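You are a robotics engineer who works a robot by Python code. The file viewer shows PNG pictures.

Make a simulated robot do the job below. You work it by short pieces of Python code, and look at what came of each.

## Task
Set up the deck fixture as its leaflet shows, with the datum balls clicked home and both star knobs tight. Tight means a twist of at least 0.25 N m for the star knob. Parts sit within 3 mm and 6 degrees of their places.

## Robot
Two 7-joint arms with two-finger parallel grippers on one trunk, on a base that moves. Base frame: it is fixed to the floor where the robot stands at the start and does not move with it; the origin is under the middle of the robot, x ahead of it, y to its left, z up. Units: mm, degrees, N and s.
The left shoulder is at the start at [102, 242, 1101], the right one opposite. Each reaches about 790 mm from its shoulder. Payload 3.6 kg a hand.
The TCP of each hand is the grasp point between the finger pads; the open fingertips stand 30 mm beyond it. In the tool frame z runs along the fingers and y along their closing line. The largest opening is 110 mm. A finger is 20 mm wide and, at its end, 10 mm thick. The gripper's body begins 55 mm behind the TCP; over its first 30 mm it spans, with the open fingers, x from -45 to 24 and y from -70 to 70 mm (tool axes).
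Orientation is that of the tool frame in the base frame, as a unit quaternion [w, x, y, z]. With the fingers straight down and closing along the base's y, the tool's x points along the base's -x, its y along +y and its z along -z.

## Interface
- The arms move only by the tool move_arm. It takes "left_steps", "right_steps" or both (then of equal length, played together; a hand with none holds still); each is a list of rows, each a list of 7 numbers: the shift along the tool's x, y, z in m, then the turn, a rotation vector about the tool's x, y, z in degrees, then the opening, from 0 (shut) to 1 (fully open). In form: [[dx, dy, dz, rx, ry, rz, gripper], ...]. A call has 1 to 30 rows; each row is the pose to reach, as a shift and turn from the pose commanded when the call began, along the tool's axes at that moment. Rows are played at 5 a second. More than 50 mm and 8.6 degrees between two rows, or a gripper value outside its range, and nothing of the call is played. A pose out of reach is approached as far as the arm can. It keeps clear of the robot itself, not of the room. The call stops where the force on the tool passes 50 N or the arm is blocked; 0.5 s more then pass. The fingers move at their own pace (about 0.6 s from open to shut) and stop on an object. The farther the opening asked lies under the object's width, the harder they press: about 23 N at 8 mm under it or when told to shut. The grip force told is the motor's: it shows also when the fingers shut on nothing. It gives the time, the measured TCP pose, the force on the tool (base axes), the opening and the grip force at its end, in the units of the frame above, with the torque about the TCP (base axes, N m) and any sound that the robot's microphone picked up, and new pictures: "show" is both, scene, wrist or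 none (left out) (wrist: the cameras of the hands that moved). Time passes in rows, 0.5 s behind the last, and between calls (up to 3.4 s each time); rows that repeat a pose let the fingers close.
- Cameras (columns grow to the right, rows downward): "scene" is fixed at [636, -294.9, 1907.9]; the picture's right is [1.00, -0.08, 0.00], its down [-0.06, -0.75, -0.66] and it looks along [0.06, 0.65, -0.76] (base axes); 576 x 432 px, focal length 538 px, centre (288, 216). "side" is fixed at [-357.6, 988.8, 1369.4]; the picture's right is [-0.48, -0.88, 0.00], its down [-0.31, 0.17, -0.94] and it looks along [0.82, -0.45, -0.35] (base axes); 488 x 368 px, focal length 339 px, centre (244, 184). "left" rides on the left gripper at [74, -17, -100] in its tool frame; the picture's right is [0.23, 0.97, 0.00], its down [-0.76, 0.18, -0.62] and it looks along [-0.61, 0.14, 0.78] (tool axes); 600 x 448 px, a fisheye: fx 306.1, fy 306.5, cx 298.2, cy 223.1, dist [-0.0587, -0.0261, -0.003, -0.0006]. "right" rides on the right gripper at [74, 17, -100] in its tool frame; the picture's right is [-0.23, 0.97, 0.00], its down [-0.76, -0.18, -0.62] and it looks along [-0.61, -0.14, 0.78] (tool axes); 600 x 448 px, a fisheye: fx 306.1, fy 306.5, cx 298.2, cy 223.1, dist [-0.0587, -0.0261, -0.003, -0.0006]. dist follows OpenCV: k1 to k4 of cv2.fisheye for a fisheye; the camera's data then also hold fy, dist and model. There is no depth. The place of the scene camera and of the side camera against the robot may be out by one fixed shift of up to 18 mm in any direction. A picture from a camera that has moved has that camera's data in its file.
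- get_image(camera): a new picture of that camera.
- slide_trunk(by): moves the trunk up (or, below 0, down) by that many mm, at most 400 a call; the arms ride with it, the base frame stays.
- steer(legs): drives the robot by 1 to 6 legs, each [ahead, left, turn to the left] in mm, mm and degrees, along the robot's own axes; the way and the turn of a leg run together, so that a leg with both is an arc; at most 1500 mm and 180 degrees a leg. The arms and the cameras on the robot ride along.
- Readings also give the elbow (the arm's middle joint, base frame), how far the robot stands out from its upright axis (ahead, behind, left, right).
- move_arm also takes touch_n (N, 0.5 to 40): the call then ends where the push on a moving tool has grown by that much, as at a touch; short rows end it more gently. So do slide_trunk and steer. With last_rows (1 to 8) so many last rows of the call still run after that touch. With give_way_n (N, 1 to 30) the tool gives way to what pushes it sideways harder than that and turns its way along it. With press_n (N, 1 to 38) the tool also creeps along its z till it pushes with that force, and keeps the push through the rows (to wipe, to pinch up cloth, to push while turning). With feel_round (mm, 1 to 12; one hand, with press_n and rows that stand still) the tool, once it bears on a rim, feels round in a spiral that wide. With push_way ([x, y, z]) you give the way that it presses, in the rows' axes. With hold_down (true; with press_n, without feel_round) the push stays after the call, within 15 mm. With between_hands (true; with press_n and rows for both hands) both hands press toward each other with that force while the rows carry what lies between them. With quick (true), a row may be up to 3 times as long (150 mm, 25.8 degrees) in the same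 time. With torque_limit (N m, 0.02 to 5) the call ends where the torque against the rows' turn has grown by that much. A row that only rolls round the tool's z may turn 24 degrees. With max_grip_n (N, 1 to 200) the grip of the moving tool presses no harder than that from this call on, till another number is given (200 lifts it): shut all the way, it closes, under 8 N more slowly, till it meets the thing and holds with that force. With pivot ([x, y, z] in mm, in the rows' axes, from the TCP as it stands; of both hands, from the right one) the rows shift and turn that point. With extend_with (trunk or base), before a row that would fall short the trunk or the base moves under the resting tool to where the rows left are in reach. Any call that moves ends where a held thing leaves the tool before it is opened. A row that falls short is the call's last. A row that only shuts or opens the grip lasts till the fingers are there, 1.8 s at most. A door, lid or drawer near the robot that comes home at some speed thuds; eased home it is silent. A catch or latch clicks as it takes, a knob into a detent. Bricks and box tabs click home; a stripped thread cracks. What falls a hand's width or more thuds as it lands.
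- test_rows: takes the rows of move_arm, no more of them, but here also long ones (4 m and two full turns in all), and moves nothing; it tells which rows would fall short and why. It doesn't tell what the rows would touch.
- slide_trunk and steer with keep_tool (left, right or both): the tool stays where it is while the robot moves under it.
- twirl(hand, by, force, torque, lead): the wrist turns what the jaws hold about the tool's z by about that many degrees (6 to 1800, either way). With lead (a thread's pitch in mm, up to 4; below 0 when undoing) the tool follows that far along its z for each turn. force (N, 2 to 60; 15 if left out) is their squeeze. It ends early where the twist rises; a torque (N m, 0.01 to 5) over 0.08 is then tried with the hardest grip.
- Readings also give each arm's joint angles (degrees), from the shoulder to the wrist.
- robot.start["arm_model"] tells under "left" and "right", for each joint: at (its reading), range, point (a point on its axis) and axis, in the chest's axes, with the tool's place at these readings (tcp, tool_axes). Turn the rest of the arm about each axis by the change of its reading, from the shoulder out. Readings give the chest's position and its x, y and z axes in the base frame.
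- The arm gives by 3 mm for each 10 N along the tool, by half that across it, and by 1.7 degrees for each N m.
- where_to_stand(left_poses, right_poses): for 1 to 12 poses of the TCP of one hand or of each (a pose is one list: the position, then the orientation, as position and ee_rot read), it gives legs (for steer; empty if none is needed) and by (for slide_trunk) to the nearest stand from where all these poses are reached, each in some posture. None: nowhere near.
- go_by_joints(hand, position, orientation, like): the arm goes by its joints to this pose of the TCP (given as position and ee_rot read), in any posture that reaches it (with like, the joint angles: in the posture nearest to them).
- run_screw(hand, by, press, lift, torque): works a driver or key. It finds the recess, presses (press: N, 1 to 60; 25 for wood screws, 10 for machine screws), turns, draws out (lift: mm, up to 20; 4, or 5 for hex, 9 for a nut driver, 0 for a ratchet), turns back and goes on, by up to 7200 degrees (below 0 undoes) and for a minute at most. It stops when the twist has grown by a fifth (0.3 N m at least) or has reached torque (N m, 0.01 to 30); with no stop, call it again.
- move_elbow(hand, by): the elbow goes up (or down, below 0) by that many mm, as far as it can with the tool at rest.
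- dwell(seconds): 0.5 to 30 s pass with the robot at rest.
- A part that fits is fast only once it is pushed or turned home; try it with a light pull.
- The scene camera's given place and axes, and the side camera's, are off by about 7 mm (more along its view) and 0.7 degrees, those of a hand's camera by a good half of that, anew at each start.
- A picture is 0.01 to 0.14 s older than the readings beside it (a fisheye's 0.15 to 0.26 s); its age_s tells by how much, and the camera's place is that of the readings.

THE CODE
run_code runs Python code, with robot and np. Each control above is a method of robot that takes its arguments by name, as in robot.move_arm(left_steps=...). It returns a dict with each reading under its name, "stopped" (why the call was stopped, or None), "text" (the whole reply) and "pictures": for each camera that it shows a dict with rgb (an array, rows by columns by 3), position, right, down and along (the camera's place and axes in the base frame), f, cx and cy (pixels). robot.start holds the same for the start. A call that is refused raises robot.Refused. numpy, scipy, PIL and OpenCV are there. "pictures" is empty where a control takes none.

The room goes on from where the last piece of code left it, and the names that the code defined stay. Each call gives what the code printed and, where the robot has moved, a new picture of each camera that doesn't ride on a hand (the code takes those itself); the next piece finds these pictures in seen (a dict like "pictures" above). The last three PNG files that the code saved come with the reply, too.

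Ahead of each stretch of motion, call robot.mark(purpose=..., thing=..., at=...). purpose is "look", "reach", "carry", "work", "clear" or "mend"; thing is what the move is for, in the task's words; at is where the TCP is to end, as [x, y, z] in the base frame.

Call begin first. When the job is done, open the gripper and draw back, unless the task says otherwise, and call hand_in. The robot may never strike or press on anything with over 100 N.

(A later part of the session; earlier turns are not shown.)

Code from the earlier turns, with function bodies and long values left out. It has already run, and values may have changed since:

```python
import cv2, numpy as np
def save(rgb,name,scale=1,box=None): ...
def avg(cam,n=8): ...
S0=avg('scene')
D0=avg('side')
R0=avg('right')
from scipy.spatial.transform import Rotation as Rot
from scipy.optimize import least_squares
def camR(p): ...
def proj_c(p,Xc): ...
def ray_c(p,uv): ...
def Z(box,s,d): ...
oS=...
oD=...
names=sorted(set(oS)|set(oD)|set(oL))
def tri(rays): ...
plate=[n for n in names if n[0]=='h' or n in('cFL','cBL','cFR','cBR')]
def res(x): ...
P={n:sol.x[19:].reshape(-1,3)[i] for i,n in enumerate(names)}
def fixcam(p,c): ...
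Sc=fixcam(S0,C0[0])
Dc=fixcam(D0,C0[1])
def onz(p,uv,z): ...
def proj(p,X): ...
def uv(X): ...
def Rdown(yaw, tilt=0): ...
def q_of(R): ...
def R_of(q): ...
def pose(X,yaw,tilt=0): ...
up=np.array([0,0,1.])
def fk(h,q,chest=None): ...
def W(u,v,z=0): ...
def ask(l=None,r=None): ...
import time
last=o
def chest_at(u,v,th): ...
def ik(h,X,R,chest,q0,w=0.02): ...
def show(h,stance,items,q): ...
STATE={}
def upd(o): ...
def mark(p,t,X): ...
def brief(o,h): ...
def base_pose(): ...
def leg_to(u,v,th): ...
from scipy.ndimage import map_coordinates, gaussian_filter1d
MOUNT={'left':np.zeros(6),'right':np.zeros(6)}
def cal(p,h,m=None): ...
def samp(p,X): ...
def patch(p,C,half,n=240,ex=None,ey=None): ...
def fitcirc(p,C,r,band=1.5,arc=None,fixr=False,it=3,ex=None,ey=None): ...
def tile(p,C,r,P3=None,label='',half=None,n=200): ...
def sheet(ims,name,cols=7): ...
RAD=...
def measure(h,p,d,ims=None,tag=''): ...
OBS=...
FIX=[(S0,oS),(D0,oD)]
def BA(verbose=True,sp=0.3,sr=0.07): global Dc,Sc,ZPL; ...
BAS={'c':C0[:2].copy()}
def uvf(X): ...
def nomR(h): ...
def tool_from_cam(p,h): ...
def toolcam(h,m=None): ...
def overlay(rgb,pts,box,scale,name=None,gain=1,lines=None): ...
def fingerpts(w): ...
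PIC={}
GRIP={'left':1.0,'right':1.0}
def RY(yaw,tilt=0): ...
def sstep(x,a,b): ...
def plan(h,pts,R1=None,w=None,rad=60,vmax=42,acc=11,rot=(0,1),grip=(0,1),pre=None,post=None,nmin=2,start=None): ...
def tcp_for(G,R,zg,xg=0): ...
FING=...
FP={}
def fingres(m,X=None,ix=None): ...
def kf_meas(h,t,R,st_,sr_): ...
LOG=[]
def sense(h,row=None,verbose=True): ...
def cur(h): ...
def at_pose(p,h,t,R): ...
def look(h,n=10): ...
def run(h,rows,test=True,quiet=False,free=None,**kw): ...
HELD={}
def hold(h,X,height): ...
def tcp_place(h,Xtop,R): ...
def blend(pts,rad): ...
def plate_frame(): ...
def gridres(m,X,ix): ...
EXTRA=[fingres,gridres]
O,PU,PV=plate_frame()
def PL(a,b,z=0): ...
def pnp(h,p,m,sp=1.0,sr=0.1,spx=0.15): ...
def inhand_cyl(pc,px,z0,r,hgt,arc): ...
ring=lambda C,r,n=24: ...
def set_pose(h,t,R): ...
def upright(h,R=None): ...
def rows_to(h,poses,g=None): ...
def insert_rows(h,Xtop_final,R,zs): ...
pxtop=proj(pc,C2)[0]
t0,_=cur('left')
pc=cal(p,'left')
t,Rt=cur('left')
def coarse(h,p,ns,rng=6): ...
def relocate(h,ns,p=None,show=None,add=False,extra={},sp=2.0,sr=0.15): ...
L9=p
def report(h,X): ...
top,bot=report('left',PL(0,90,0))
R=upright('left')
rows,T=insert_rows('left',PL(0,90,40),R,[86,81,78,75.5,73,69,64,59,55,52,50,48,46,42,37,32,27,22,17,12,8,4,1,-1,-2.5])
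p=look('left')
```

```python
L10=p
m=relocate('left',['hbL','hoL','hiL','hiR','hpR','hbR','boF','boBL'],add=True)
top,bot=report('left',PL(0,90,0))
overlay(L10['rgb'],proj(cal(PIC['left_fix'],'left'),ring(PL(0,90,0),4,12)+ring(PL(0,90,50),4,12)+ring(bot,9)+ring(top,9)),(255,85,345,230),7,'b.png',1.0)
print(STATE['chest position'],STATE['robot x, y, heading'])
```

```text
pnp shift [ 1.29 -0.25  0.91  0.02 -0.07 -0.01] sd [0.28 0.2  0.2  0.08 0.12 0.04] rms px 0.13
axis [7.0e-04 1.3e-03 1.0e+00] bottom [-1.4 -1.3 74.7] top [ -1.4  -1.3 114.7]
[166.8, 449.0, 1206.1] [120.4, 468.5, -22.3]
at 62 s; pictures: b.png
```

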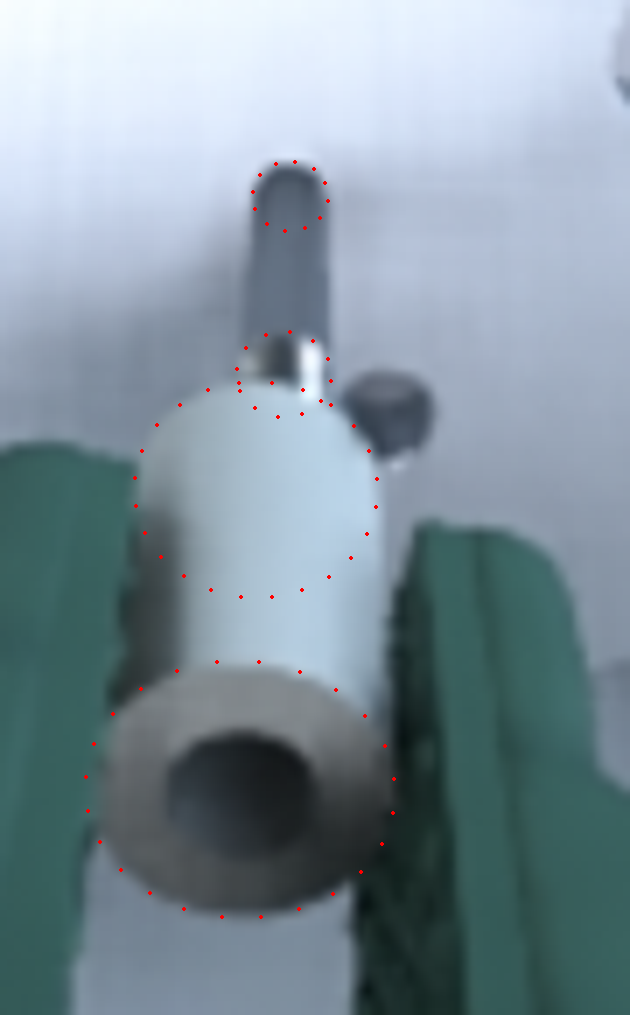

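```python
g=robot.get_image(camera='left')['pictures']['left']; print(g['age_s'],g['position'],tool_from_cam(g,'left')[0],LOG[-1][2][0],LOG[-1][3][0])
t,R=cur('left')
p=look('left'); print(np.abs(p['rgb']-L10['rgb']).mean())
m=relocate('left',['hbL','hoL','hiL','hiR','hpR','hbR','boF','boBL']); report('left',PL(0,90,0))
# per-picture drift inside one burst
ps=[robot.get_image(camera='left')['pictures']['left'] for i in range(4)]
print([q['age_s'] for q in ps],[np.abs(q['rgb']-p['rgb']).mean().round(2) for q in ps])
for h,pred,rd,cm in LOG: print(rd[0].round(1),(cm[0]-rd[0]).round(1))
```

```text
0.244 [ 403.2  490.5 1093.4] [479.00084036 491.79805519 993.31230019] [477.7 493.3 993.6] [479.00084036 491.79805519 993.31230019]
2.896152033730159
pnp shift [-0.09 -0.03 -0.02  0.02 -0.04 -0.  ] sd [0.27 0.2  0.2  0.08 0.12 0.04] rms px 0.13
axis [-0.      0.0011  1.    ] bottom [-1.5 -1.3 74.6] top [ -1.5  -1.3 114.6]
[0.244, 0.244, 0.244, 0.244] [np.float64(3.26), np.float64(6.88), np.float64(2.35), np.float64(2.15)]
[ 548.2  330.7 1002.9] [ 1.2 -0.2  1.3]
[545.1 330.5 965.7] [-0.1 -0.7  1.9]
[545.1 330.4 965.5] [-0.1 -0.6  2. ]
[546.  331.6 965.9] [ 0.9 -1.4  1.3]
[546.3 331.2 966.9] [ 1.8 -0.7  1.8]
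[545.5 332.7 916.3] [ 0.1 -2.1  1.1]
[545.5 332.7 916.3] [ 0.1 -2.1  1.1]
[721.  966.4 935. ] [ 1.  -0.5  1.6]
[723.4 966.  897.4] [ 1.4 -0.3  1.1]
[ 481.4  494.  1005.8] [ 1.5 -0.7  0.9]
[477.7 493.3 993.6] [ 1.3 -1.5 -0.3]
at 62 s; pictures: none, as the robot has not moved
```

```python
R=upright('left')
rows,T=insert_rows('left',PL(0,90,40),R,[76.5,76.5,75,73,69,64,59,55,52,50,48,46,42,37,32,27,22,17,12,8,4,1,-1,-2.5])
mark('carry','sleeve',T)
o=run('left',rows,touch_n=8)
p=look('left'); print('by readings',uvf(cur('left')[0]-T))
save(p['rgb'],'a.png',2.5,(0,0,600,330))
```

```text
t 67.3 stop stopped in row 24 (left hand): the force on the tool changed by as much as was asked; the commanded pose now lies on the row's line, as far along as the tool got | pos [479.1, 494.7, 918.8] uv [635.7 264.8] F [-0.7, 0.0, 1.1] T [0.01, -0.01, 0.0] w 16.8 g 23.1 q [89.8, 45.6, -103.6, 135.7, 101.7, -96.7, 132.1]
    left joints allow a turn about the tool's z of : [310.0, -40.0]
    stopped in row 24 (left hand) : the force on the tool changed by as much as was asked; the commanded pose now lies on the row's line, as far along as the tool got
by readings [-0.8  0.4 -0.4]
at 67 s; pictures: scene, side, a.png
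```

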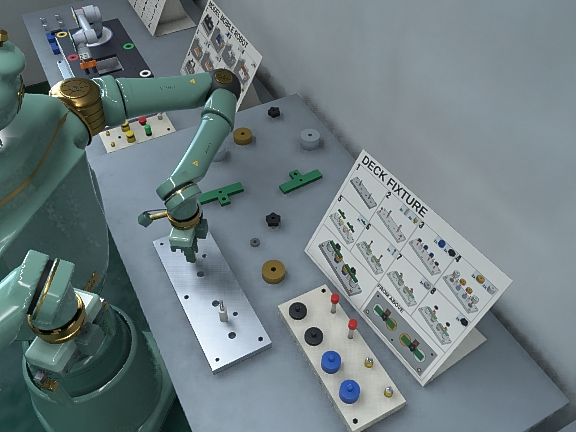

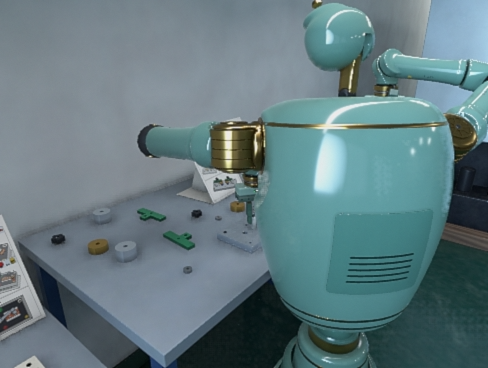

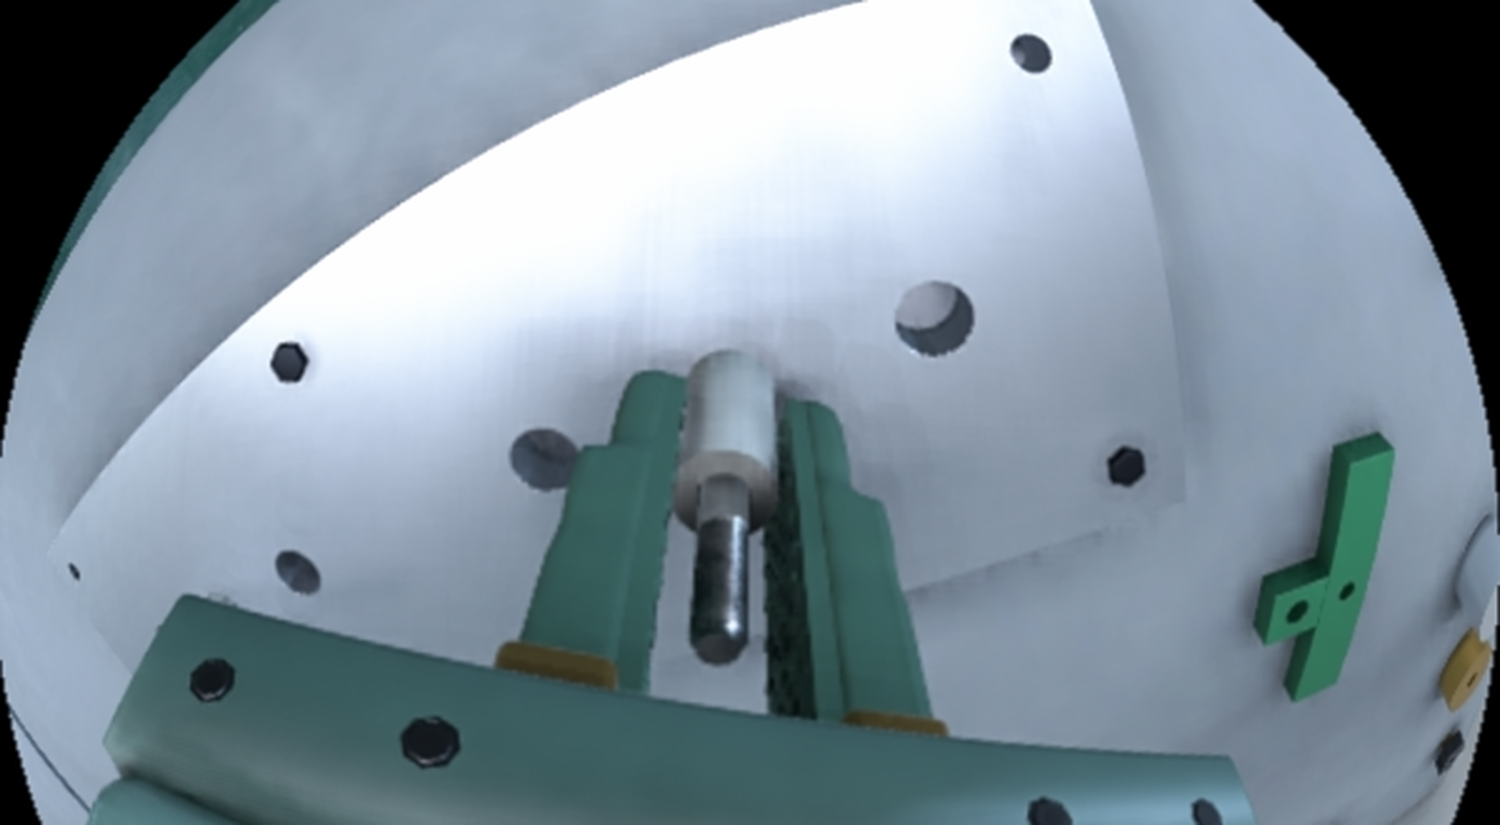

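```python
L11=p
m=relocate('left',['hbL','hoL','hiL','hiR','boF','boBL'],add=True)
top,bot=report('left',PL(0,90,0))
pcx=cal(PIC['left_fix'],'left')
for z in (73,74,75,76,77): print(z,(proj(pcx,PL(0,90,z))[0]*2.5).round(1))
overlay(L11['rgb'],proj(pcx,ring(PL(0,90,75),3,12)+ring(PL(0,90,50),4,12)+ring(top,9)),(255,135,325,275),7,'b.png',1.3)
CH=(np.array([47.6,0,1207.3]),np.array(last['chest axes']).T)
itemsR=[('ba2',100,0,0),('ba2',20,0,0),('hbR',120,0,10),('hbR',35,0,10),('hbL',120,0,30),('hbL',35,0,30),('hoL',110,0,30),('hoL',35,0,30),('hoR',35,0,0)]
for s in [(225,130,8),(205,110,12),(240,170,3)]: show('right',s,itemsR,[100,43,-100,66,125,-95,49])
```

```text
pnp shift [ 0.72 -0.17  0.57  0.06 -0.   -0.02] sd [0.17 0.13 0.18 0.09 0.12 0.06] rms px 0.2
axis [-3.e-04  4.e-04  1.e+00] bottom [-0.2 -0.1  0.2] top [-0.2 -0.  40.2]
73 [717.2 641. ]
74 [717.  646.5]
75 [716.7 652.1]
76 [716.5 657.7]
77 [716.2 663.5]
right (225, 130, 8) shoulder [ 325. -100. 1205.]
   ba2 100 0 yaw 0 err 0.0 [  97.   51.  -92.   61.  124. -106.   52.] elbow [ 574. -290. 1201.]
   ba2 20 0 yaw 0 err 0.0 [ 85.  48. -87.  57. 116. -96.  46.] elbow [ 576. -281. 1157.]
   hbR 120 0 yaw 10 err 0.1 [ 102.   49. -100.  136.  118. -101.  115.] elbow [ 577. -285. 1216.]
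   hbR 35 0 yaw 10 err 0.0 [  85.   49. -100.  131.  100.  -98.  113.] elbow [ 574. -282. 1150.]
   hbL 120 0 yaw 30 err 0.1 [  93.  -17.  -90.   73.  121. -110.  103.] elbow [ 595.   57. 1183.]
   hbL 35 0 yaw 30 err 0.1 [  80.  -17.  -91.   69.  107. -106.   98.] elbow [ 581.   57. 1117.]
   hoL 110 0 yaw 30 err 0.0 [  91.   -9.  -88.   74.  119. -111.   97.] elbow [ 612.   21. 1171.]
   hoL 35 0 yaw 30 err 0.0 [  82.  -10.  -90.   70.  107. -105.   92.] elbow [ 601.   23. 1121.]
   hoR 35 0 yaw 0 err 0.0 [  83.   41.  -94.  118.  105. -101.  118.] elbow [ 594. -245. 1136.]
right (205, 110, 12) shoulder [ 321. -113. 1205.]
   ba2 100 0 yaw 0 err 0.0 [  97.   53.  -92.   61.  124. -105.   53.] elbow [ 575. -295. 1201.]
   ba2 20 0 yaw 0 err 0.0 [ 85.  51. -87.  57. 116. -96.  47.] elbow [ 578. -286. 1158.]
   hbR 120 0 yaw 10 err 0.1 [ 101.   51.  -99.  134.  119. -101.  116.] elbow [ 582. -285. 1215.]
   hbR 35 0 yaw 10 err 0.0 [ 85.  50. -99. 130. 101. -97. 114.] elbow [ 579. -282. 1152.]
   hbL 120 0 yaw 30 err 0.1 [  93.  -15.  -89.   68.  121. -110.  101.] elbow [ 584.   57. 1183.]
   hbL 35 0 yaw 30 err 0.1 [  81.  -16.  -91.   64.  107. -105.   95.] elbow [ 570.   58. 1123.]
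   hoL 110 0 yaw 30 err 0.0 [  91.   -8.  -88.   69.  119. -111.   95.] elbow [ 602.   22. 1172.]
   hoL 35 0 yaw 30 err 0.0 [  82.   -9.  -90.   65.  108. -104.   89.] elbow [ 591.   25. 1124.]
   hoR 35 0 yaw 0 err 0.0 [  83.   42.  -93.  116.  105. -100.  119.] elbow [ 597. -245. 1139.]
right (240, 170, 3) shoulder [ 319.  -68. 1205.]
   ba2 100 0 yaw 0 err 0.0 [  96.   46.  -91.   55.  124. -106.   46.] elbow [ 568. -258. 1198.]
   ba2 20 0 yaw 0 err 0.0 [ 85.  43. -85.  51. 115. -97.  40.] elbow [ 571. -247. 1153.]
   hbR 120 0 yaw 10 err 0.1 [ 101.   52.  -98.  137.  118. -102.  110.] elbow [ 547. -283. 1212.]
   hbR 35 0 yaw 10 err 0.0 [ 84.  51. -99. 132. 100. -98. 107.] elbow [ 543. -280. 1148.]
   hbL 120 0 yaw 30 err 0.1 [  94.  -15.  -91.   82.  121. -109.  105.] elbow [ 606.   57. 1184.]
   hbL 35 0 yaw 30 err 0.1 [  79.  -15.  -92.   78.  107. -108.  101.] elbow [ 591.   57. 1111.]
   hoL 110 0 yaw 30 err 0.0 [  91.   -8.  -89.   81.  119. -111.   98.] elbow [ 618.   20. 1169.]
   hoL 35 0 yaw 30 err 0.0 [  81.   -8.  -91.   78.  107. -106.   93.] elbow [ 606.   22. 1117.]
   hoR 35 0 yaw 0 err 0.0 [  82.   42.  -93.  120.  104. -102.  114.] elbow [ 571. -241. 1133.]
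at 67 s; pictures: b.png
```

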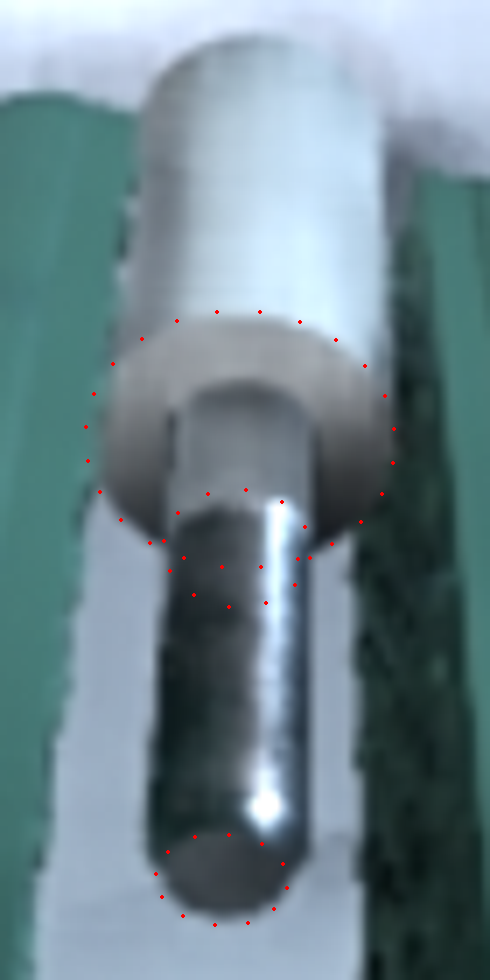

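```python
def plan(h,pts,R1=None,w=None,rad=60,vmax=44,acc=11,rot=(0,1),grip=(0,1),pre=None,post=None,nmin=2,soft=True):
    t0,R0=cur(h); R1=R0 if R1 is None else R1
    C=blend([t0]+list(pts),rad); s=np.r_[0,np.cumsum(np.linalg.norm(np.diff(C,axis=0),axis=1))]; Ln=max(s[-1],1e-6)
    rv=np.degrees(Rot.from_matrix(R0.T@R1).as_rotvec()); ang=np.linalg.norm(rv)
    g0=GRIP[h]; rows=[]
    for x in (pre or []): g0=x/110; rows.append([0,0,0,0,0,0,g0])
    g1=g0 if w is None else w/110
    for n in range(nmin,40):
        k=np.arange(n)+.5; j=n-k
        dec=np.interp(j,[.5,1.5,2.5,3.5,4.5,5.5,6.5,7.5],[0.05,1.0,5,14,26,38,50,62]) if soft else j*acc
        v=np.minimum(np.minimum(k*acc,dec),vmax)
        if v.sum()<Ln: continue
        f=np.cumsum(v)/v.sum(); fr=np.clip((f-rot[0])/(rot[1]-rot[0]),0,1); fr=0.6*fr+0.4*sstep(f,*rot)
        if ang*np.diff(np.r_[0,fr]).max()<8.3: break
    for a,b in zip(f,fr):
        X=np.array([np.interp(a*Ln,s,C[:,i]) for i in range(3)])
        rows.append(list(R0.T@(X-t0)/1000)+list(rv*b)+[g0+(g1-g0)*sstep(a,*grip)])
    for x in (post or []): rows.append(rows[-1][:6]+[x/110])
    return [[float(x) for x in r] for r in rows]
def body(x,y,z):
    b,hd,cp=base_pose(); return np.r_[b,0]+Rot.from_euler('z',hd,degrees=True).apply([x,y,z])
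t0,_=cur('left'); T=body(400,410,1090)
rows=plan('left',[t0+up*140,T],RY(-20,0),w=80,pre=[32],rad=[(65,120)],rot=(.25,1),grip=(.35,.9),soft=False)
mark('clear','sleeve',T)
o=run('left',rows)
lg=leg_to(228,140,7); print(lg)
mark('reach','datum ball',W(620,-55,1171))
o=upd(robot.steer(legs=[lg])); brief(o,'right'); print(o['robot x, y, heading'],o['left_position'])
b,hd,cp=base_pose(); print(uv(np.r_[b,0]),hd-23.3)
sense('left'); sense('right')
R1=look('right',12); pc=cal(R1,'right')
overlay(R1['rgb'],proj(pc,[P[n] for n in names]),(0,0,600,330),2.5,'a.png')
```

```text
t 70.8 stop None | pos [645.6, 695.6, 1089.5] uv [868.1 383.5] F [-0.1, 0.4, -0.2] T [0.03, 0.01, 0.02] w 80.2 g 0.1 q [116.5, 80.0, -96.6, 113.3, 141.3, -124.1, 102.5]
    left joints allow a turn about the tool's z of : [280.0, -70.0]
   vs cmd: read [-0.2 -0.8 -0.5] [-0.01  0.23 -0.21] cam [ 0.6 -0.8 -0.2] [-0.06  0.2  -0.17]
[16.63035409762143, -260.5165478955343, 52.56637951296827]
t 73.9 stop None | pos [590.7, 193.8, 1171.6] uv [619.2 -55.7] F [0.3, 0.6, -0.2] T [-0.02, -0.01, -0.01] w 109.8 g 0.0 q [137.2, 57.5, -103.5, 123.7, 158.1, -117.6, 104.7]
[160.1, 224.7, 30.6] [292.9, 776.9, 1089.0]
[236. 143.   0.] 6.9857199932759215
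at 74 s; pictures: scene, side, a.png
```

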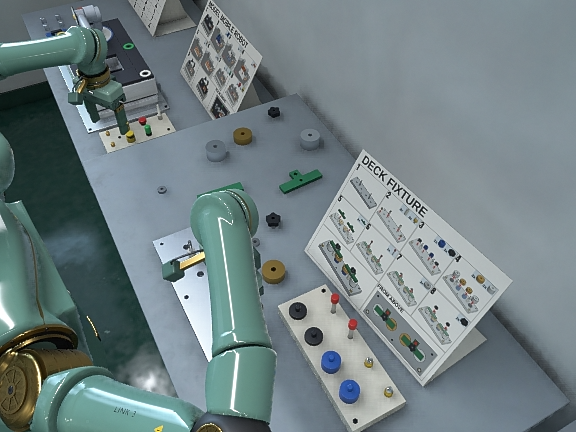

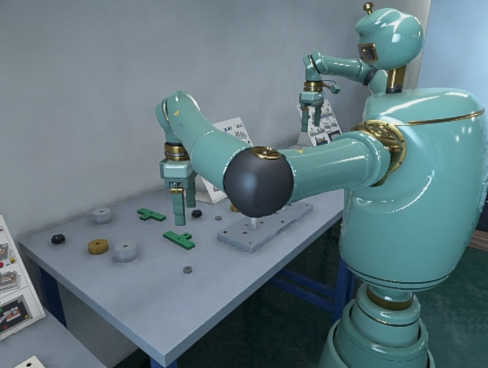

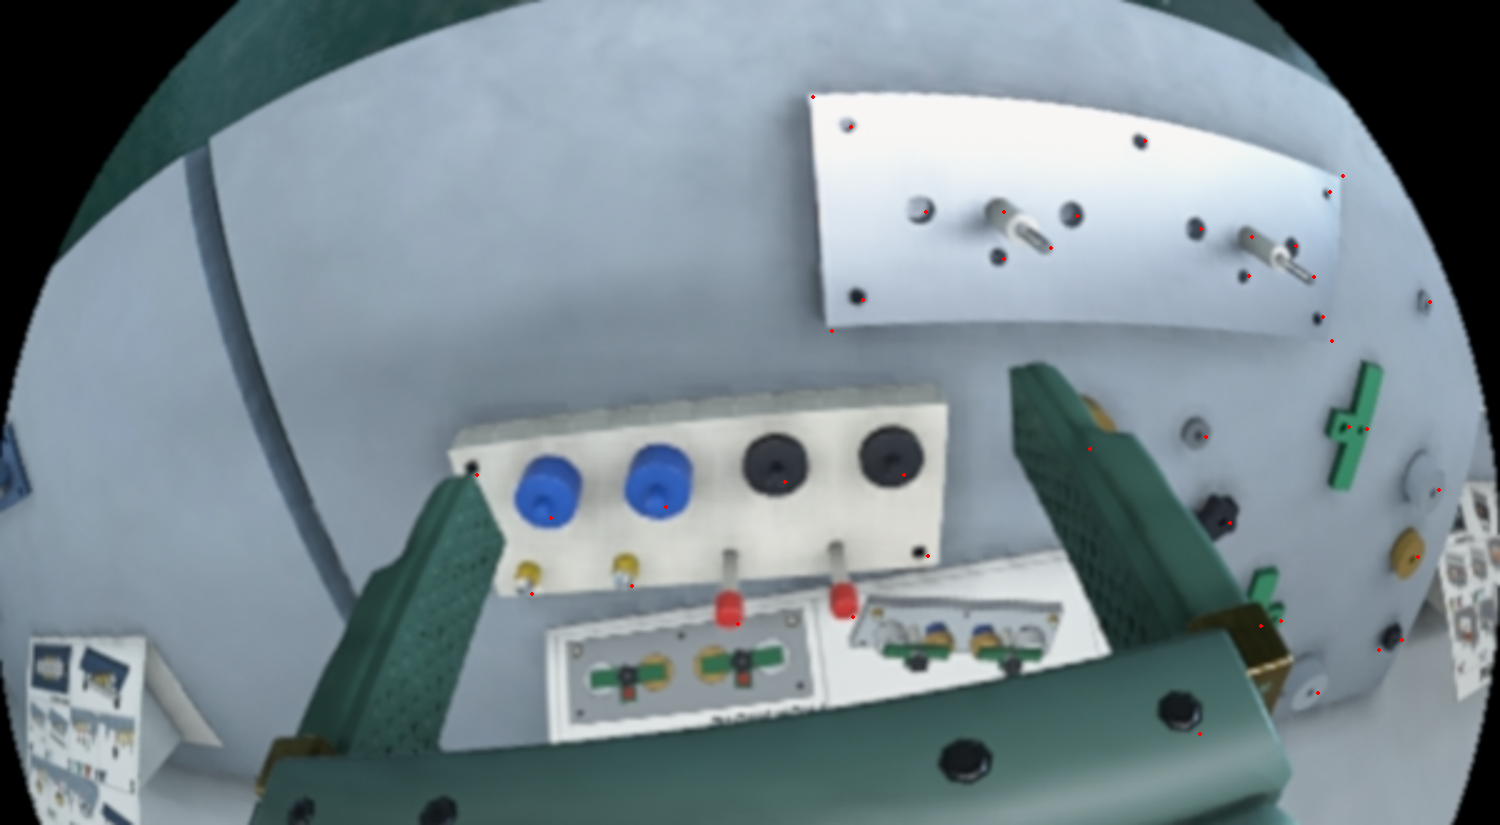

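```python
R1=look('right',24)
tc=toolcam('right'); px=proj(tc,fingerpts(109.8+1.6))
a=overlay(R0['rgb'],px,(130,175,230,305),6,None,1.8); b=overlay(R0['rgb'],px,(385,130,485,260),6,None,1.8)
c=overlay(R1['rgb'],px,(130,175,230,305),6,None,1.1); d=overlay(R1['rgb'],px,(385,130,485,260),6,None,1.1)
sheet([c,d],'a.png',2); sheet([a,b],'b.png',2)
save(R1['rgb'],'c.png',6,(170,145,390,260))
```

```text
at 74 s; pictures: a.png, b.png, c.png
```

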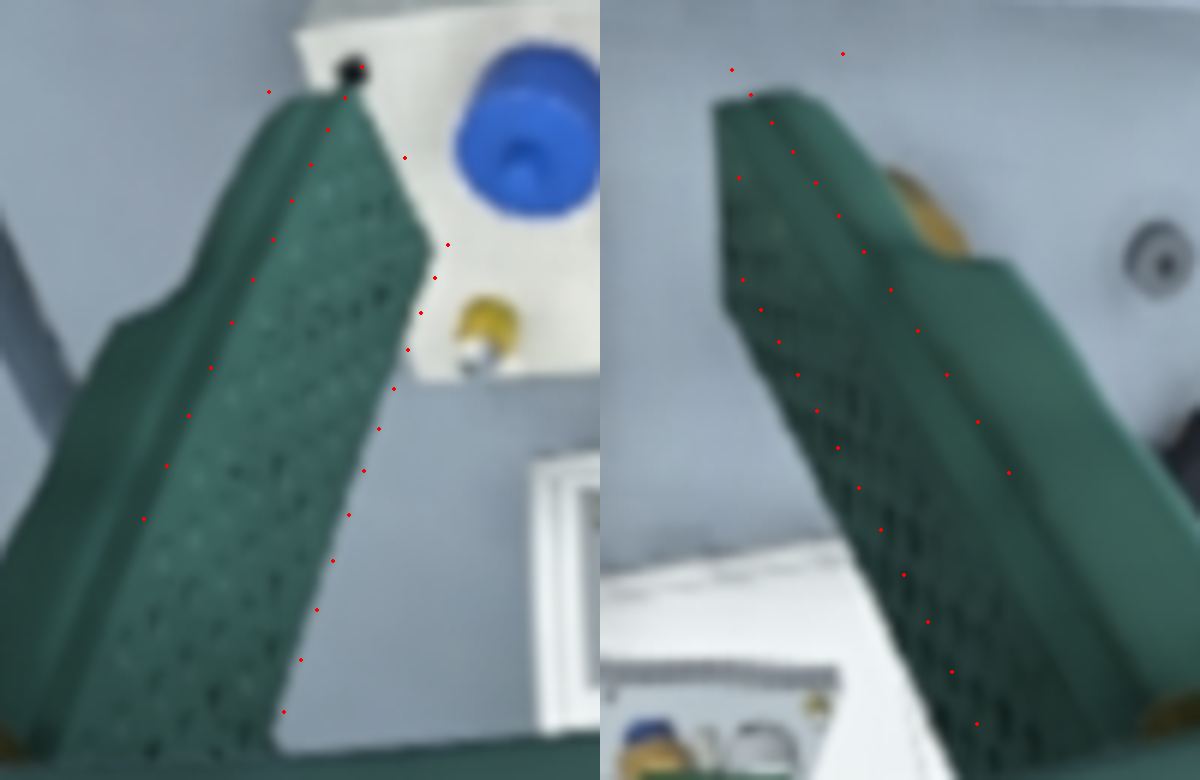

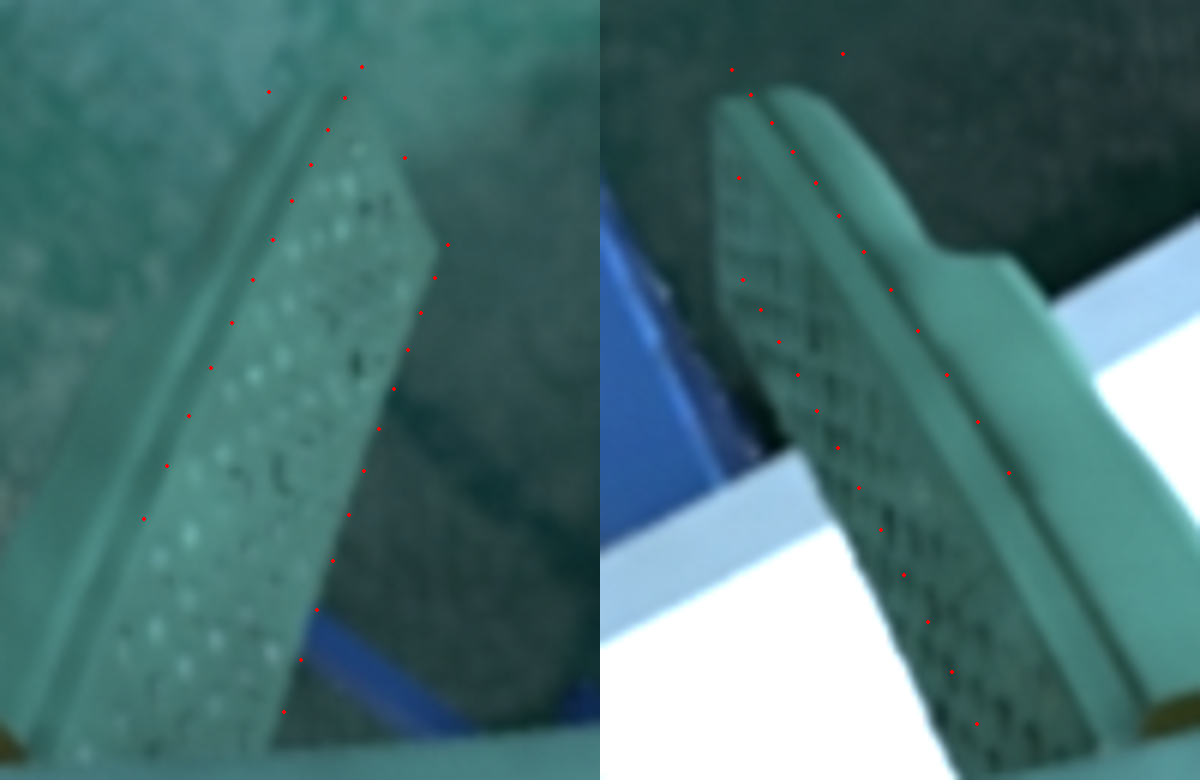

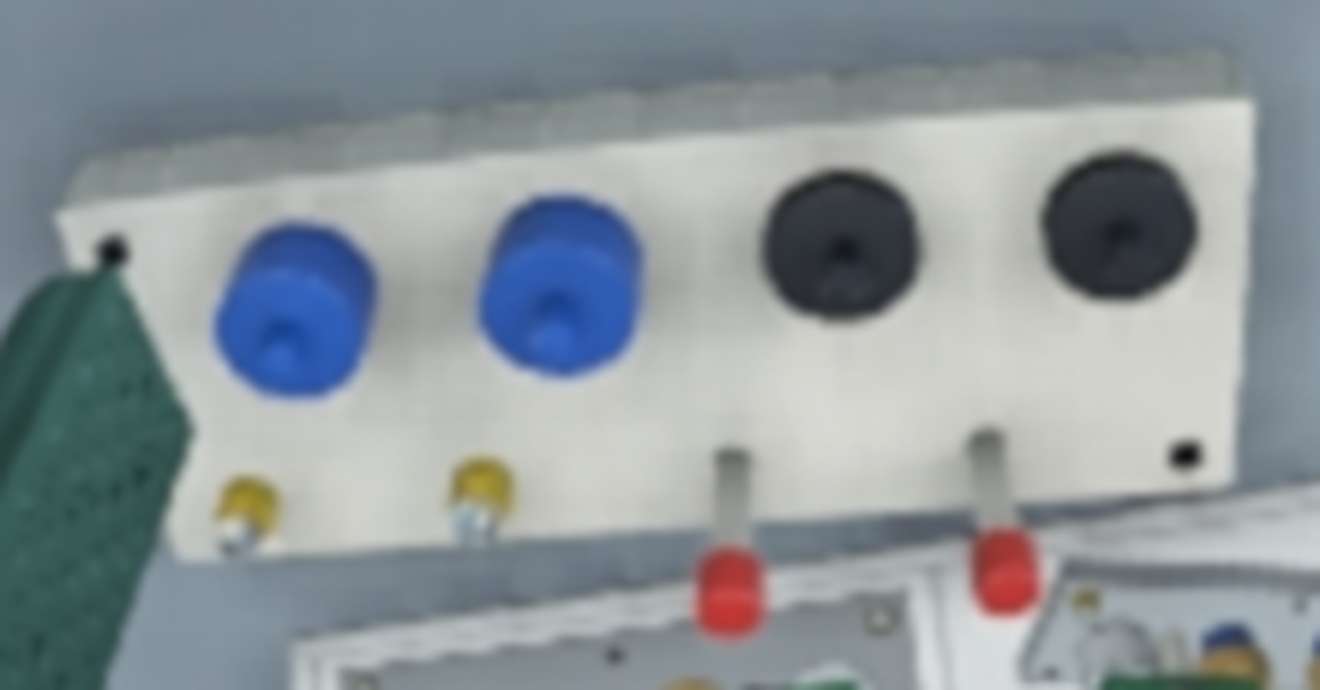

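```python
FING['right']=[(1,-1,109.8,(188.7,189.3)),(-1,-1,109.8,(202.3,216.7)),(1,1,109.8,(403.7,146.7)),(-1,1,109.8,(405.3,180.7))]
ims=[]
mr1=measure('right',R1,Z((0,0),2.5,dict(hbR=(847,125),hoR=(920,210),hpR=(998,257),hiR=(1071,214),hiL=(1195,229),boF=(1140,141),boBR=(857,297),hpL=(1243,276),boBL=(1317,319))),ims)
sheet(ims,'a.png',9)
o2=Z((170,145),6,dict(rbR=(112,252),rbL=(1185,455),bl2=(281,355),bl1=(549,335),bk2=(843,287),bk1=(1125,262),r2=(730,605),r1=(1005,583),ba2=(237,535),ba1=(476,522)))
OBS.append(dict(h='right',p=R1,o=mr1,s=0.25,o2=o2,sp=1.5))
for i,v in enumerate(OBS): print(i,v['h'],v['p']['position'].round(),list(v['o'])[:3])
import inspect
def BA(verbose=True,sp=0.8,sr=0.09):
    global Sc,Dc,ZPL,O,PU,PV
    nm=sorted(set(sum([list(v['o'])+list(v.get('o2',{})) for v in OBS],[]))|set(oS)|set(oD))
    ix={n:i for i,n in enumerate(nm)}; nv=len(OBS)
    def unpack(x): return x[:12].reshape(2,6),x[12:24].reshape(2,6),x[24:24+6*nv].reshape(nv,6),x[24+6*nv:].reshape(-1,3)
    X00=np.array([P[n] for n in nm]); R0s=[camR(v['p']) for v in OBS]; Rf=[camR(p) for p,o in FIX]
    def res(x):
        c,m,e,X=unpack(x); r=[]
        for i,(p,o) in enumerate(FIX):
            R=Rf[i]@Rot.from_rotvec(np.radians(c[i,3:])).as_matrix(); t=p['position']+c[i,:3]
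            r.append(((proj_c(p,(X[[ix[n] for n in o]]-t)@R)-np.array(list(o.values())))/0.35).ravel())
            r.append(c[i,:3]/12); r.append(c[i,3:]/0.5)
        r.append((m[:,:3]/4).ravel()); r.append((m[:,3:]/0.35).ravel())
        for i,v in enumerate(OBS):
            mm=m[0 if v['h']=='left' else 1]+e[i]; R=R0s[i]@Rot.from_rotvec(np.radians(mm[3:])).as_matrix(); t=v['p']['position']+R0s[i]@mm[:3]
            for o,s in((v['o'],v['s']),(v.get('o2',{}),0.5)):
                if o: r.append(((proj_c(v['p'],(X[[ix[n] for n in o]]-t)@R)-np.array(list(o.values())))/s).ravel())
            r.append(e[i,:3]/v.get('sp',sp)); r.append(e[i,3:]/v.get('sr',sr))
        r.append(((X-X00)/30).ravel())
        for fn in EXTRA: r.append(fn(m,X,ix))
        return np.concatenate(r)
    x0=np.r_[BAS['c'].ravel(),MOUNT['left'],MOUNT['right'],np.zeros(6*nv),X00.ravel()]
    s=least_squares(res,x0,loss='soft_l1',max_nfev=25,x_scale='jac')
    c,m,e,X=unpack(s.x); BAS['c']=c; MOUNT['left']=m[0].copy(); MOUNT['right']=m[1].copy()
    for n in nm: P[n]=X[ix[n]].copy()
    Sc=fixcam(S0,c[0]); Dc=fixcam(D0,c[1])
    sd=np.sqrt(np.diag(np.linalg.inv(s.jac.T@s.jac))); sc,sm,se,sX=unpack(sd)
    BAS['sd']={n:sX[ix[n]] for n in nm}; BAS['e']=e
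    O,PU,PV=plate_frame()
    if verbose:
        print('rms',np.sqrt(np.mean(s.fun**2)).round(2),'plate',uvf(O)); print('mount',m.round(2),'\nsd',sm.round(2))
        for i in range(nv): print(i,(R0s[i]@e[i,:3]).round(1),(R0s[i]@e[i,3:]).round(2))
for i,s_ in {1:3,2:1.5,3:1.5,4:2,5:3,7:3,8:4}.items(): OBS[i]['sp']=s_
t0=time.time(); BA(); print(time.time()-t0,FP)
for n in ['ba1','ba2','bl1','bl2','bk1','bk2','r1','r2','rbL','rbR','br1','w2','c1','g2']: print(n,uvf(P[n]),BAS['sd'][n].round(1))
```

```text
0 left [ 389.  482. 1339.] ['hbR', 'hoR', 'hpR']
1 left [ 392.  482. 1438.] ['hbR', 'hoR', 'hpR']
2 left [ 345.  348. 1230.] ['hbR', 'hoR', 'hpR']
3 left [ 574.  658. 1230.] ['br1', 'w2', 'c1']
4 left [ 792.  715. 1017.] ['s2', 'g2']
5 left [ 453.  350. 1083.] ['hbR', 'hoR', 'hpR']
6 left [ 449.  350. 1045.] ['hbR', 'hoR', 'hpR']
7 left [ 660.  921. 1036.] ['s1', 'g2', 'k2']
8 left [ 406.  492. 1106.] ['hbL', 'hoL', 'hiL']
9 left [ 403.  491. 1094.] ['hbL', 'hoL', 'hiL']
10 left [ 404.  493. 1019.] ['hbL', 'hoL', 'hiL']
11 right [ 518.  173. 1271.] ['hbR', 'hoR', 'hpR']
scale 1.0000151954113623
rms 0.55 plate [636.  174.2 872.2]
mount [[ 4.05  1.34  6.99 -0.25 -0.28  0.03]
 [ 0.56 -1.86 -1.77 -0.14  0.39 -0.42]] 
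sd [[0.21 0.26 0.65 0.09 0.08 0.06]
 [0.68 0.82 0.63 0.31 0.22 0.12]]
0 [-0.1  0.1 -0.1] [-0.01  0.    0.04]
1 [-2.6  0.1  1.8] [0.01 0.02 0.  ]
2 [0.8 0.6 0.1] [-0.04 -0.09  0.07]
3 [ 0.   0.1 -0.3] [ 0.03  0.02 -0.08]
4 [-0.3 -0.6  0.3] [ 0.    0.01 -0.02]
5 [ 0.8 -0.3 -0.7] [-0.03 -0.04  0.01]
6 [ 0.9 -0.3  0.8] [-0.04 -0.2  -0.02]
7 [-0.5 -1.4  0.9] [-0.07 -0.    0.02]
8 [ 2.5 -0.1  4.9] [ 0.03  0.17 -0.01]
9 [ 0.9 -0.1  0.7] [ 0.   -0.12 -0.  ]
10 [ 0.5 -0.   0.4] [ 0.01 -0.06 -0.01]
11 [1.3 0.8 1.8] [ 0.1  -0.21  0.13]
21.451786994934082 {'par': array([ 1.65424499, -0.34884753])}
ba1 [ 856.1 -155.4  896.6] [1.2 0.9 1.4]
ba2 [ 855.5 -225.1  896.8] [1.3 0.9 1.4]
bl1 [ 786.2 -120.3  912.3] [1.1 1.1 1.5]
bl2 [ 785.8 -189.3  911.9] [1.2 1.  1.5]
bk1 [786.7  19.1 899.1] [1.  1.  1.6]
bk2 [786.  -50.3 898.2] [1.1 0.8 1.4]
r1 [855.1 -15.9 939.9] [1.2 1.2 2.4]
r2 [855.8 -84.9 938.1] [1.2 1.  1.9]
rbL [864.1  40.3 880.7] [0.9 0.7 1.1]
rbR [ 768.2 -241.4  881.9] [1.2 0.9 1.3]
br1 [792.8 151.7 872.4] [0.7 0.5 0.9]
w2 [794.5 257.  858.6] [0.7 0.5 0.9]
c1 [784.2 449.5 863.3] [0.7 0.6 1. ]
g2 [1098.1  516.2  886.3] [1.1 1.  1.3]
at 74 s; pictures: a.png
```

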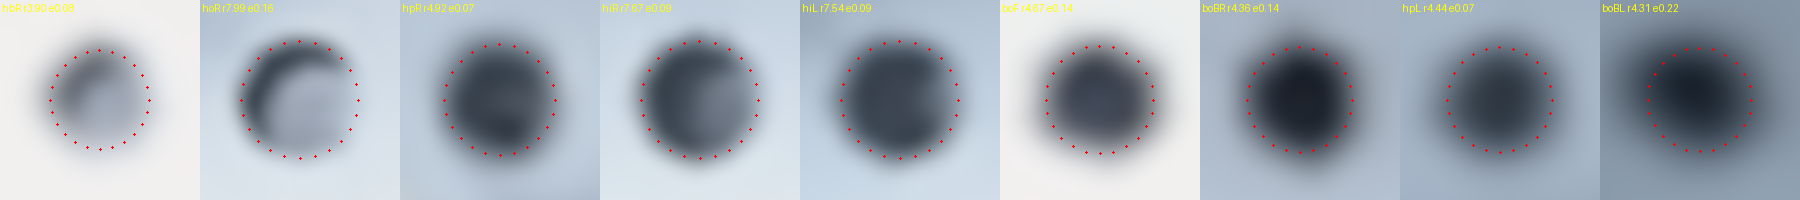

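```python
R=RY(0,0); T=np.r_[P['ba1'][:2],918+30]
rows=plan('right',[T+up*110,T],R,w=36,rad=[(200,95)],rot=(0,.8),grip=(0,.7))
print(len(rows))
mark('reach','datum ball',T)
o=run('right',rows)
R2=look('right',24); pc=cal(R2,'right')
overlay(R2['rgb'],proj(pc,[P[n] for n in names]),(0,0,600,330),2.5,'a.png')
overlay(R2['rgb'],proj(toolcam('right'),fingerpts(36+1.6)),(230,110,380,240),8,'b.png')
```

```text
15
t 77.1 stop None | pos [847.6, 196.1, 948.4] uv [ 856.  -155.2] F [-0.1, -0.1, 0.0] T [-0.02, 0.01, 0.0] w 35.6 g 0.0 q [94.7, 44.9, -98.1, 65.0, 121.6, -96.0, 55.9]
    right joints allow a turn about the tool's z of : [130.0, -230.0]
   vs cmd: read [-0.2  0.2  0.4] [-0.05  0.22  0.13] cam [-1.1 -1.4  1.1] [ 0.11  0.1  -0.02]
at 77 s; pictures: scene, side, a.png, b.png
```

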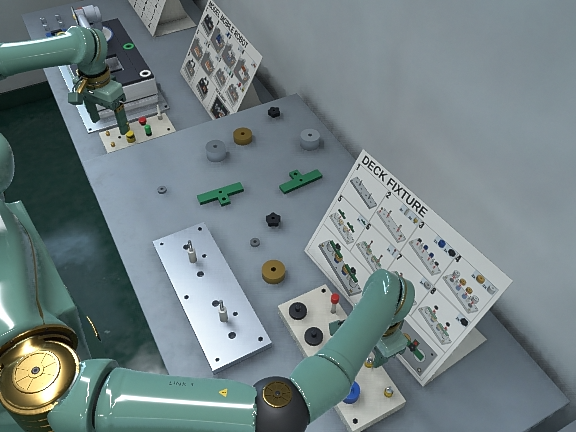

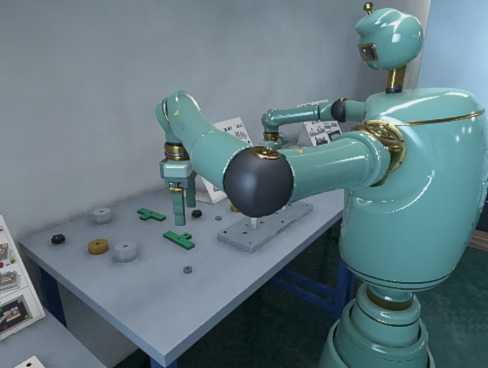

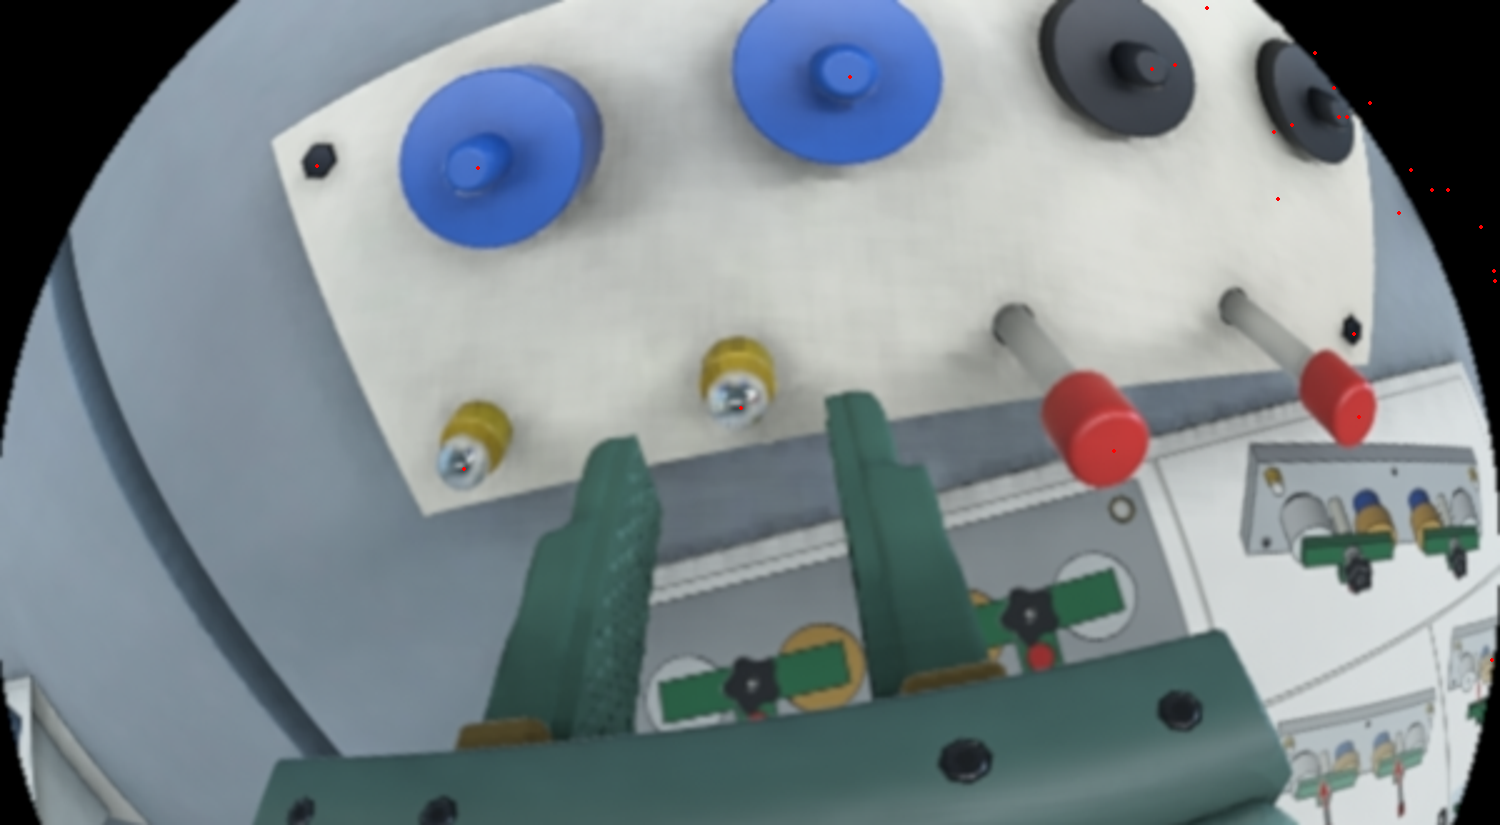

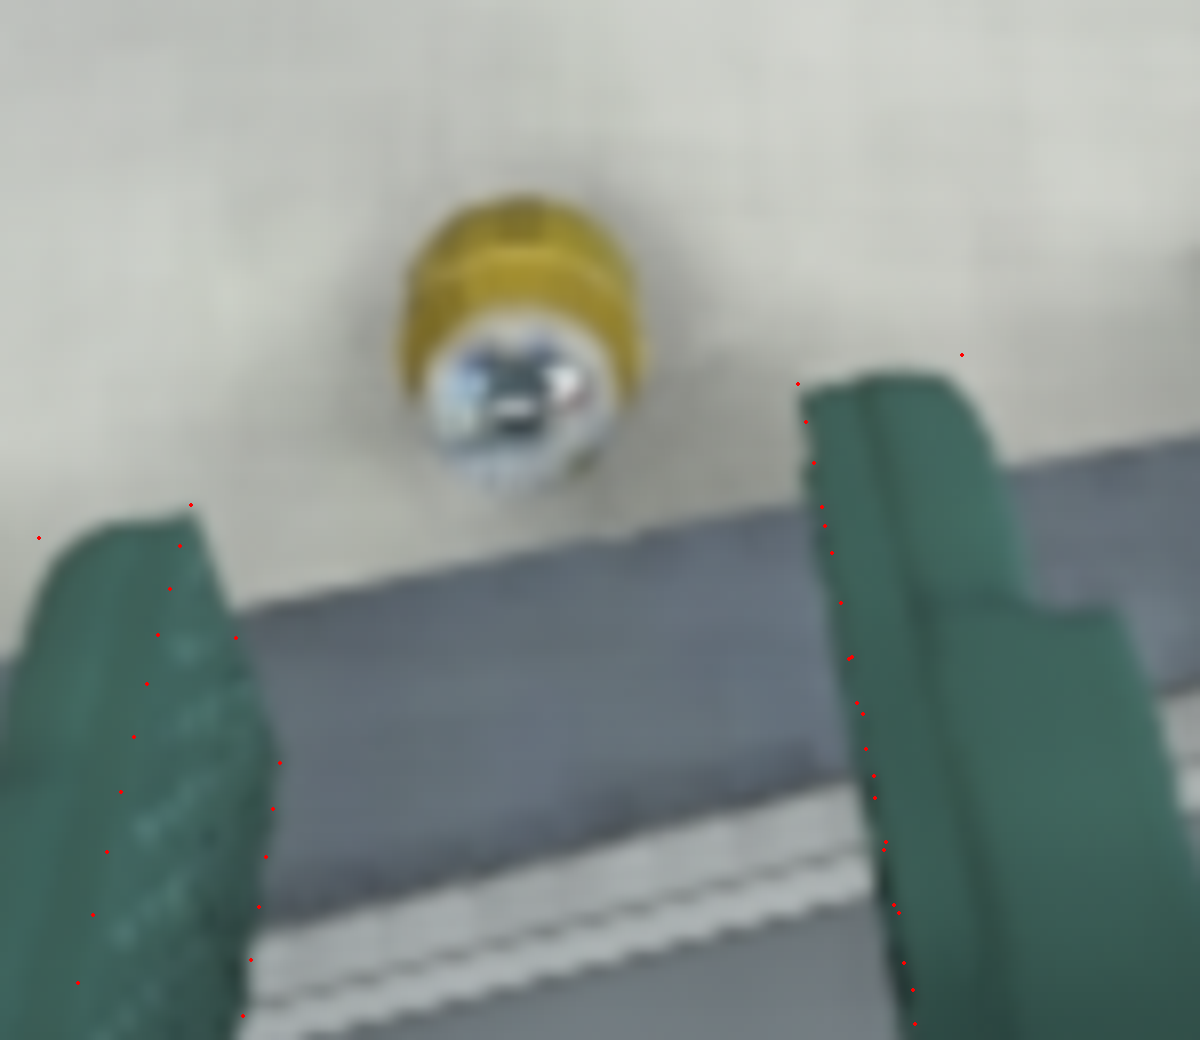

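```python
FING['right']+=[(1,-1,35.6,(230+195/8,110+512/8)),(-1,-1,35.6,(230+279/8,110+755/8)),(1,1,35.6,(230+797/8,110+393/8))]
for n,X in dict(kFR=W(752,-258,880),kBR=W(882,-258,880),kBL=W(882,56,880),kFL=W(752,56,880)).items(): P[n]=X
oS.update(Z((140,210),5,dict(kFL=(690,483),kBL=(928,370),kBR=(1330,957),kFR=(1066,1107))))
OBS[11]['o2'].update(Z((170,145),6,dict(kFR=(55,213),kBR=(175,562),kBL=(1232,487),kFL=(1254,100))))
RAD.update(rbR=5,rbL=5,bl1=5,bl2=5,r1=9,r2=9,bk1=5,bk2=5); ims=[]
mr2=measure('right',R2,Z((0,0),2.5,dict(rbR=(319,160),rbL=(1352,330),bl2=(466,167),bl1=(847,72),r2=(1108,446),r1=(1354,416))),ims)
o2=Z((0,0),2.5,dict(ba1=(737.5,400),ba2=(462,463),bk2=(1150,67),kFR=(272,141),kBR=(424,517),kBL=(1368,365)))
OBS.append(dict(h='right',p=R2,o=mr2,s=0.3,o2=o2,sp=0.6))
def rackres(m,X,ix):
    z=X[[ix[n] for n in('kFR','kBR','kBL','kFL')],2]
    return np.r_[(z-z.mean())/0.1,[(X[ix[a],2]-X[ix[b],2])/0.1 for a,b in(('ba1','ba2'),('bl1','bl2'),('bk1','bk2'),('r1','r2'),('rbL','rbR'),('br1','br2'),('g1','g2'),('w1','w2'),('k1','k2'),('c1','c2'),('c1','c1t'),('c2','c2t'),('boF','boBL'),('boF','boBR'))]]
EXTRA=[fingres,gridres,rackres]
BA()
for n in ['ba1','ba2','bl1','bl2','bk1','bk2','r1','r2','rbL','rbR','kFR','kBR','kBL','kFL']: print(n,uvf(P[n]),BAS['sd'][n].round(1))
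sheet(ims,'a.png')
```

```text
scale 1.0000206909984684
rms 0.56 plate [635.9 174.2 872.1]
mount [[ 4.02  1.37  6.91 -0.24 -0.27  0.05]
 [ 0.44 -2.09 -2.01 -0.24  0.45 -0.47]] 
sd [[0.19 0.23 0.5  0.08 0.07 0.06]
 [0.39 0.61 0.55 0.23 0.13 0.1 ]]
0 [-0.1  0.1 -0.1] [-0.    0.    0.03]
1 [-2.6  0.1  1.8] [ 0.01  0.02 -0.01]
2 [0.9 0.7 0.2] [-0.05 -0.08  0.06]
3 [ 0.1  0.3 -0.3] [ 0.02  0.01 -0.11]
4 [-0.3 -0.7  0.5] [ 0.01  0.   -0.03]
5 [ 0.7 -0.3 -0.8] [-0.03 -0.05  0.01]
6 [ 0.9 -0.4  0.6] [-0.04 -0.21 -0.01]
7 [-0.6 -1.5  1.3] [-0.07 -0.01  0.04]
8 [ 2.1 -0.2  4.7] [ 0.06  0.07 -0.01]
9 [ 0.9 -0.2  0.7] [ 0.01 -0.1   0.  ]
10 [0.6 0.  0.4] [-0.02  0.    0.  ]
11 [1.7 0.7 1.6] [ 0.1  -0.08  0.03]
12 [0.3 0.5 0.5] [ 0.03 -0.11  0.03]
ba1 [ 855.3 -155.4  896.7] [0.9 0.6 1. ]
ba2 [ 855.1 -225.1  896.7] [1.  0.7 1. ]
bl1 [ 785.8 -120.4  912.3] [0.7 0.5 1.1]
bl2 [ 785.7 -190.8  912.3] [0.7 0.6 1.1]
bk1 [786.8  19.2 898.5] [0.9 1.  1. ]
bk2 [786.  -50.3 898.5] [0.7 0.6 1. ]
r1 [855.9 -15.6 939.2] [0.7 0.9 1. ]
r2 [855.9 -85.6 939.2] [0.7 0.7 1. ]
rbL [863.6  40.2 881.1] [0.7 0.6 0.8]
rbR [ 768.  -241.1  881.1] [0.8 0.7 0.8]
kFR [ 754.4 -254.9  879.4] [0.9 0.8 1. ]
kBR [ 877.5 -255.3  879.4] [1.1 0.8 1. ]
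kBL [877.5  54.3 879.4] [0.8 1.  1. ]
kFL [754.   53.2 879.4] [0.8 1.2 1. ]
at 77 s; pictures: a.png
```

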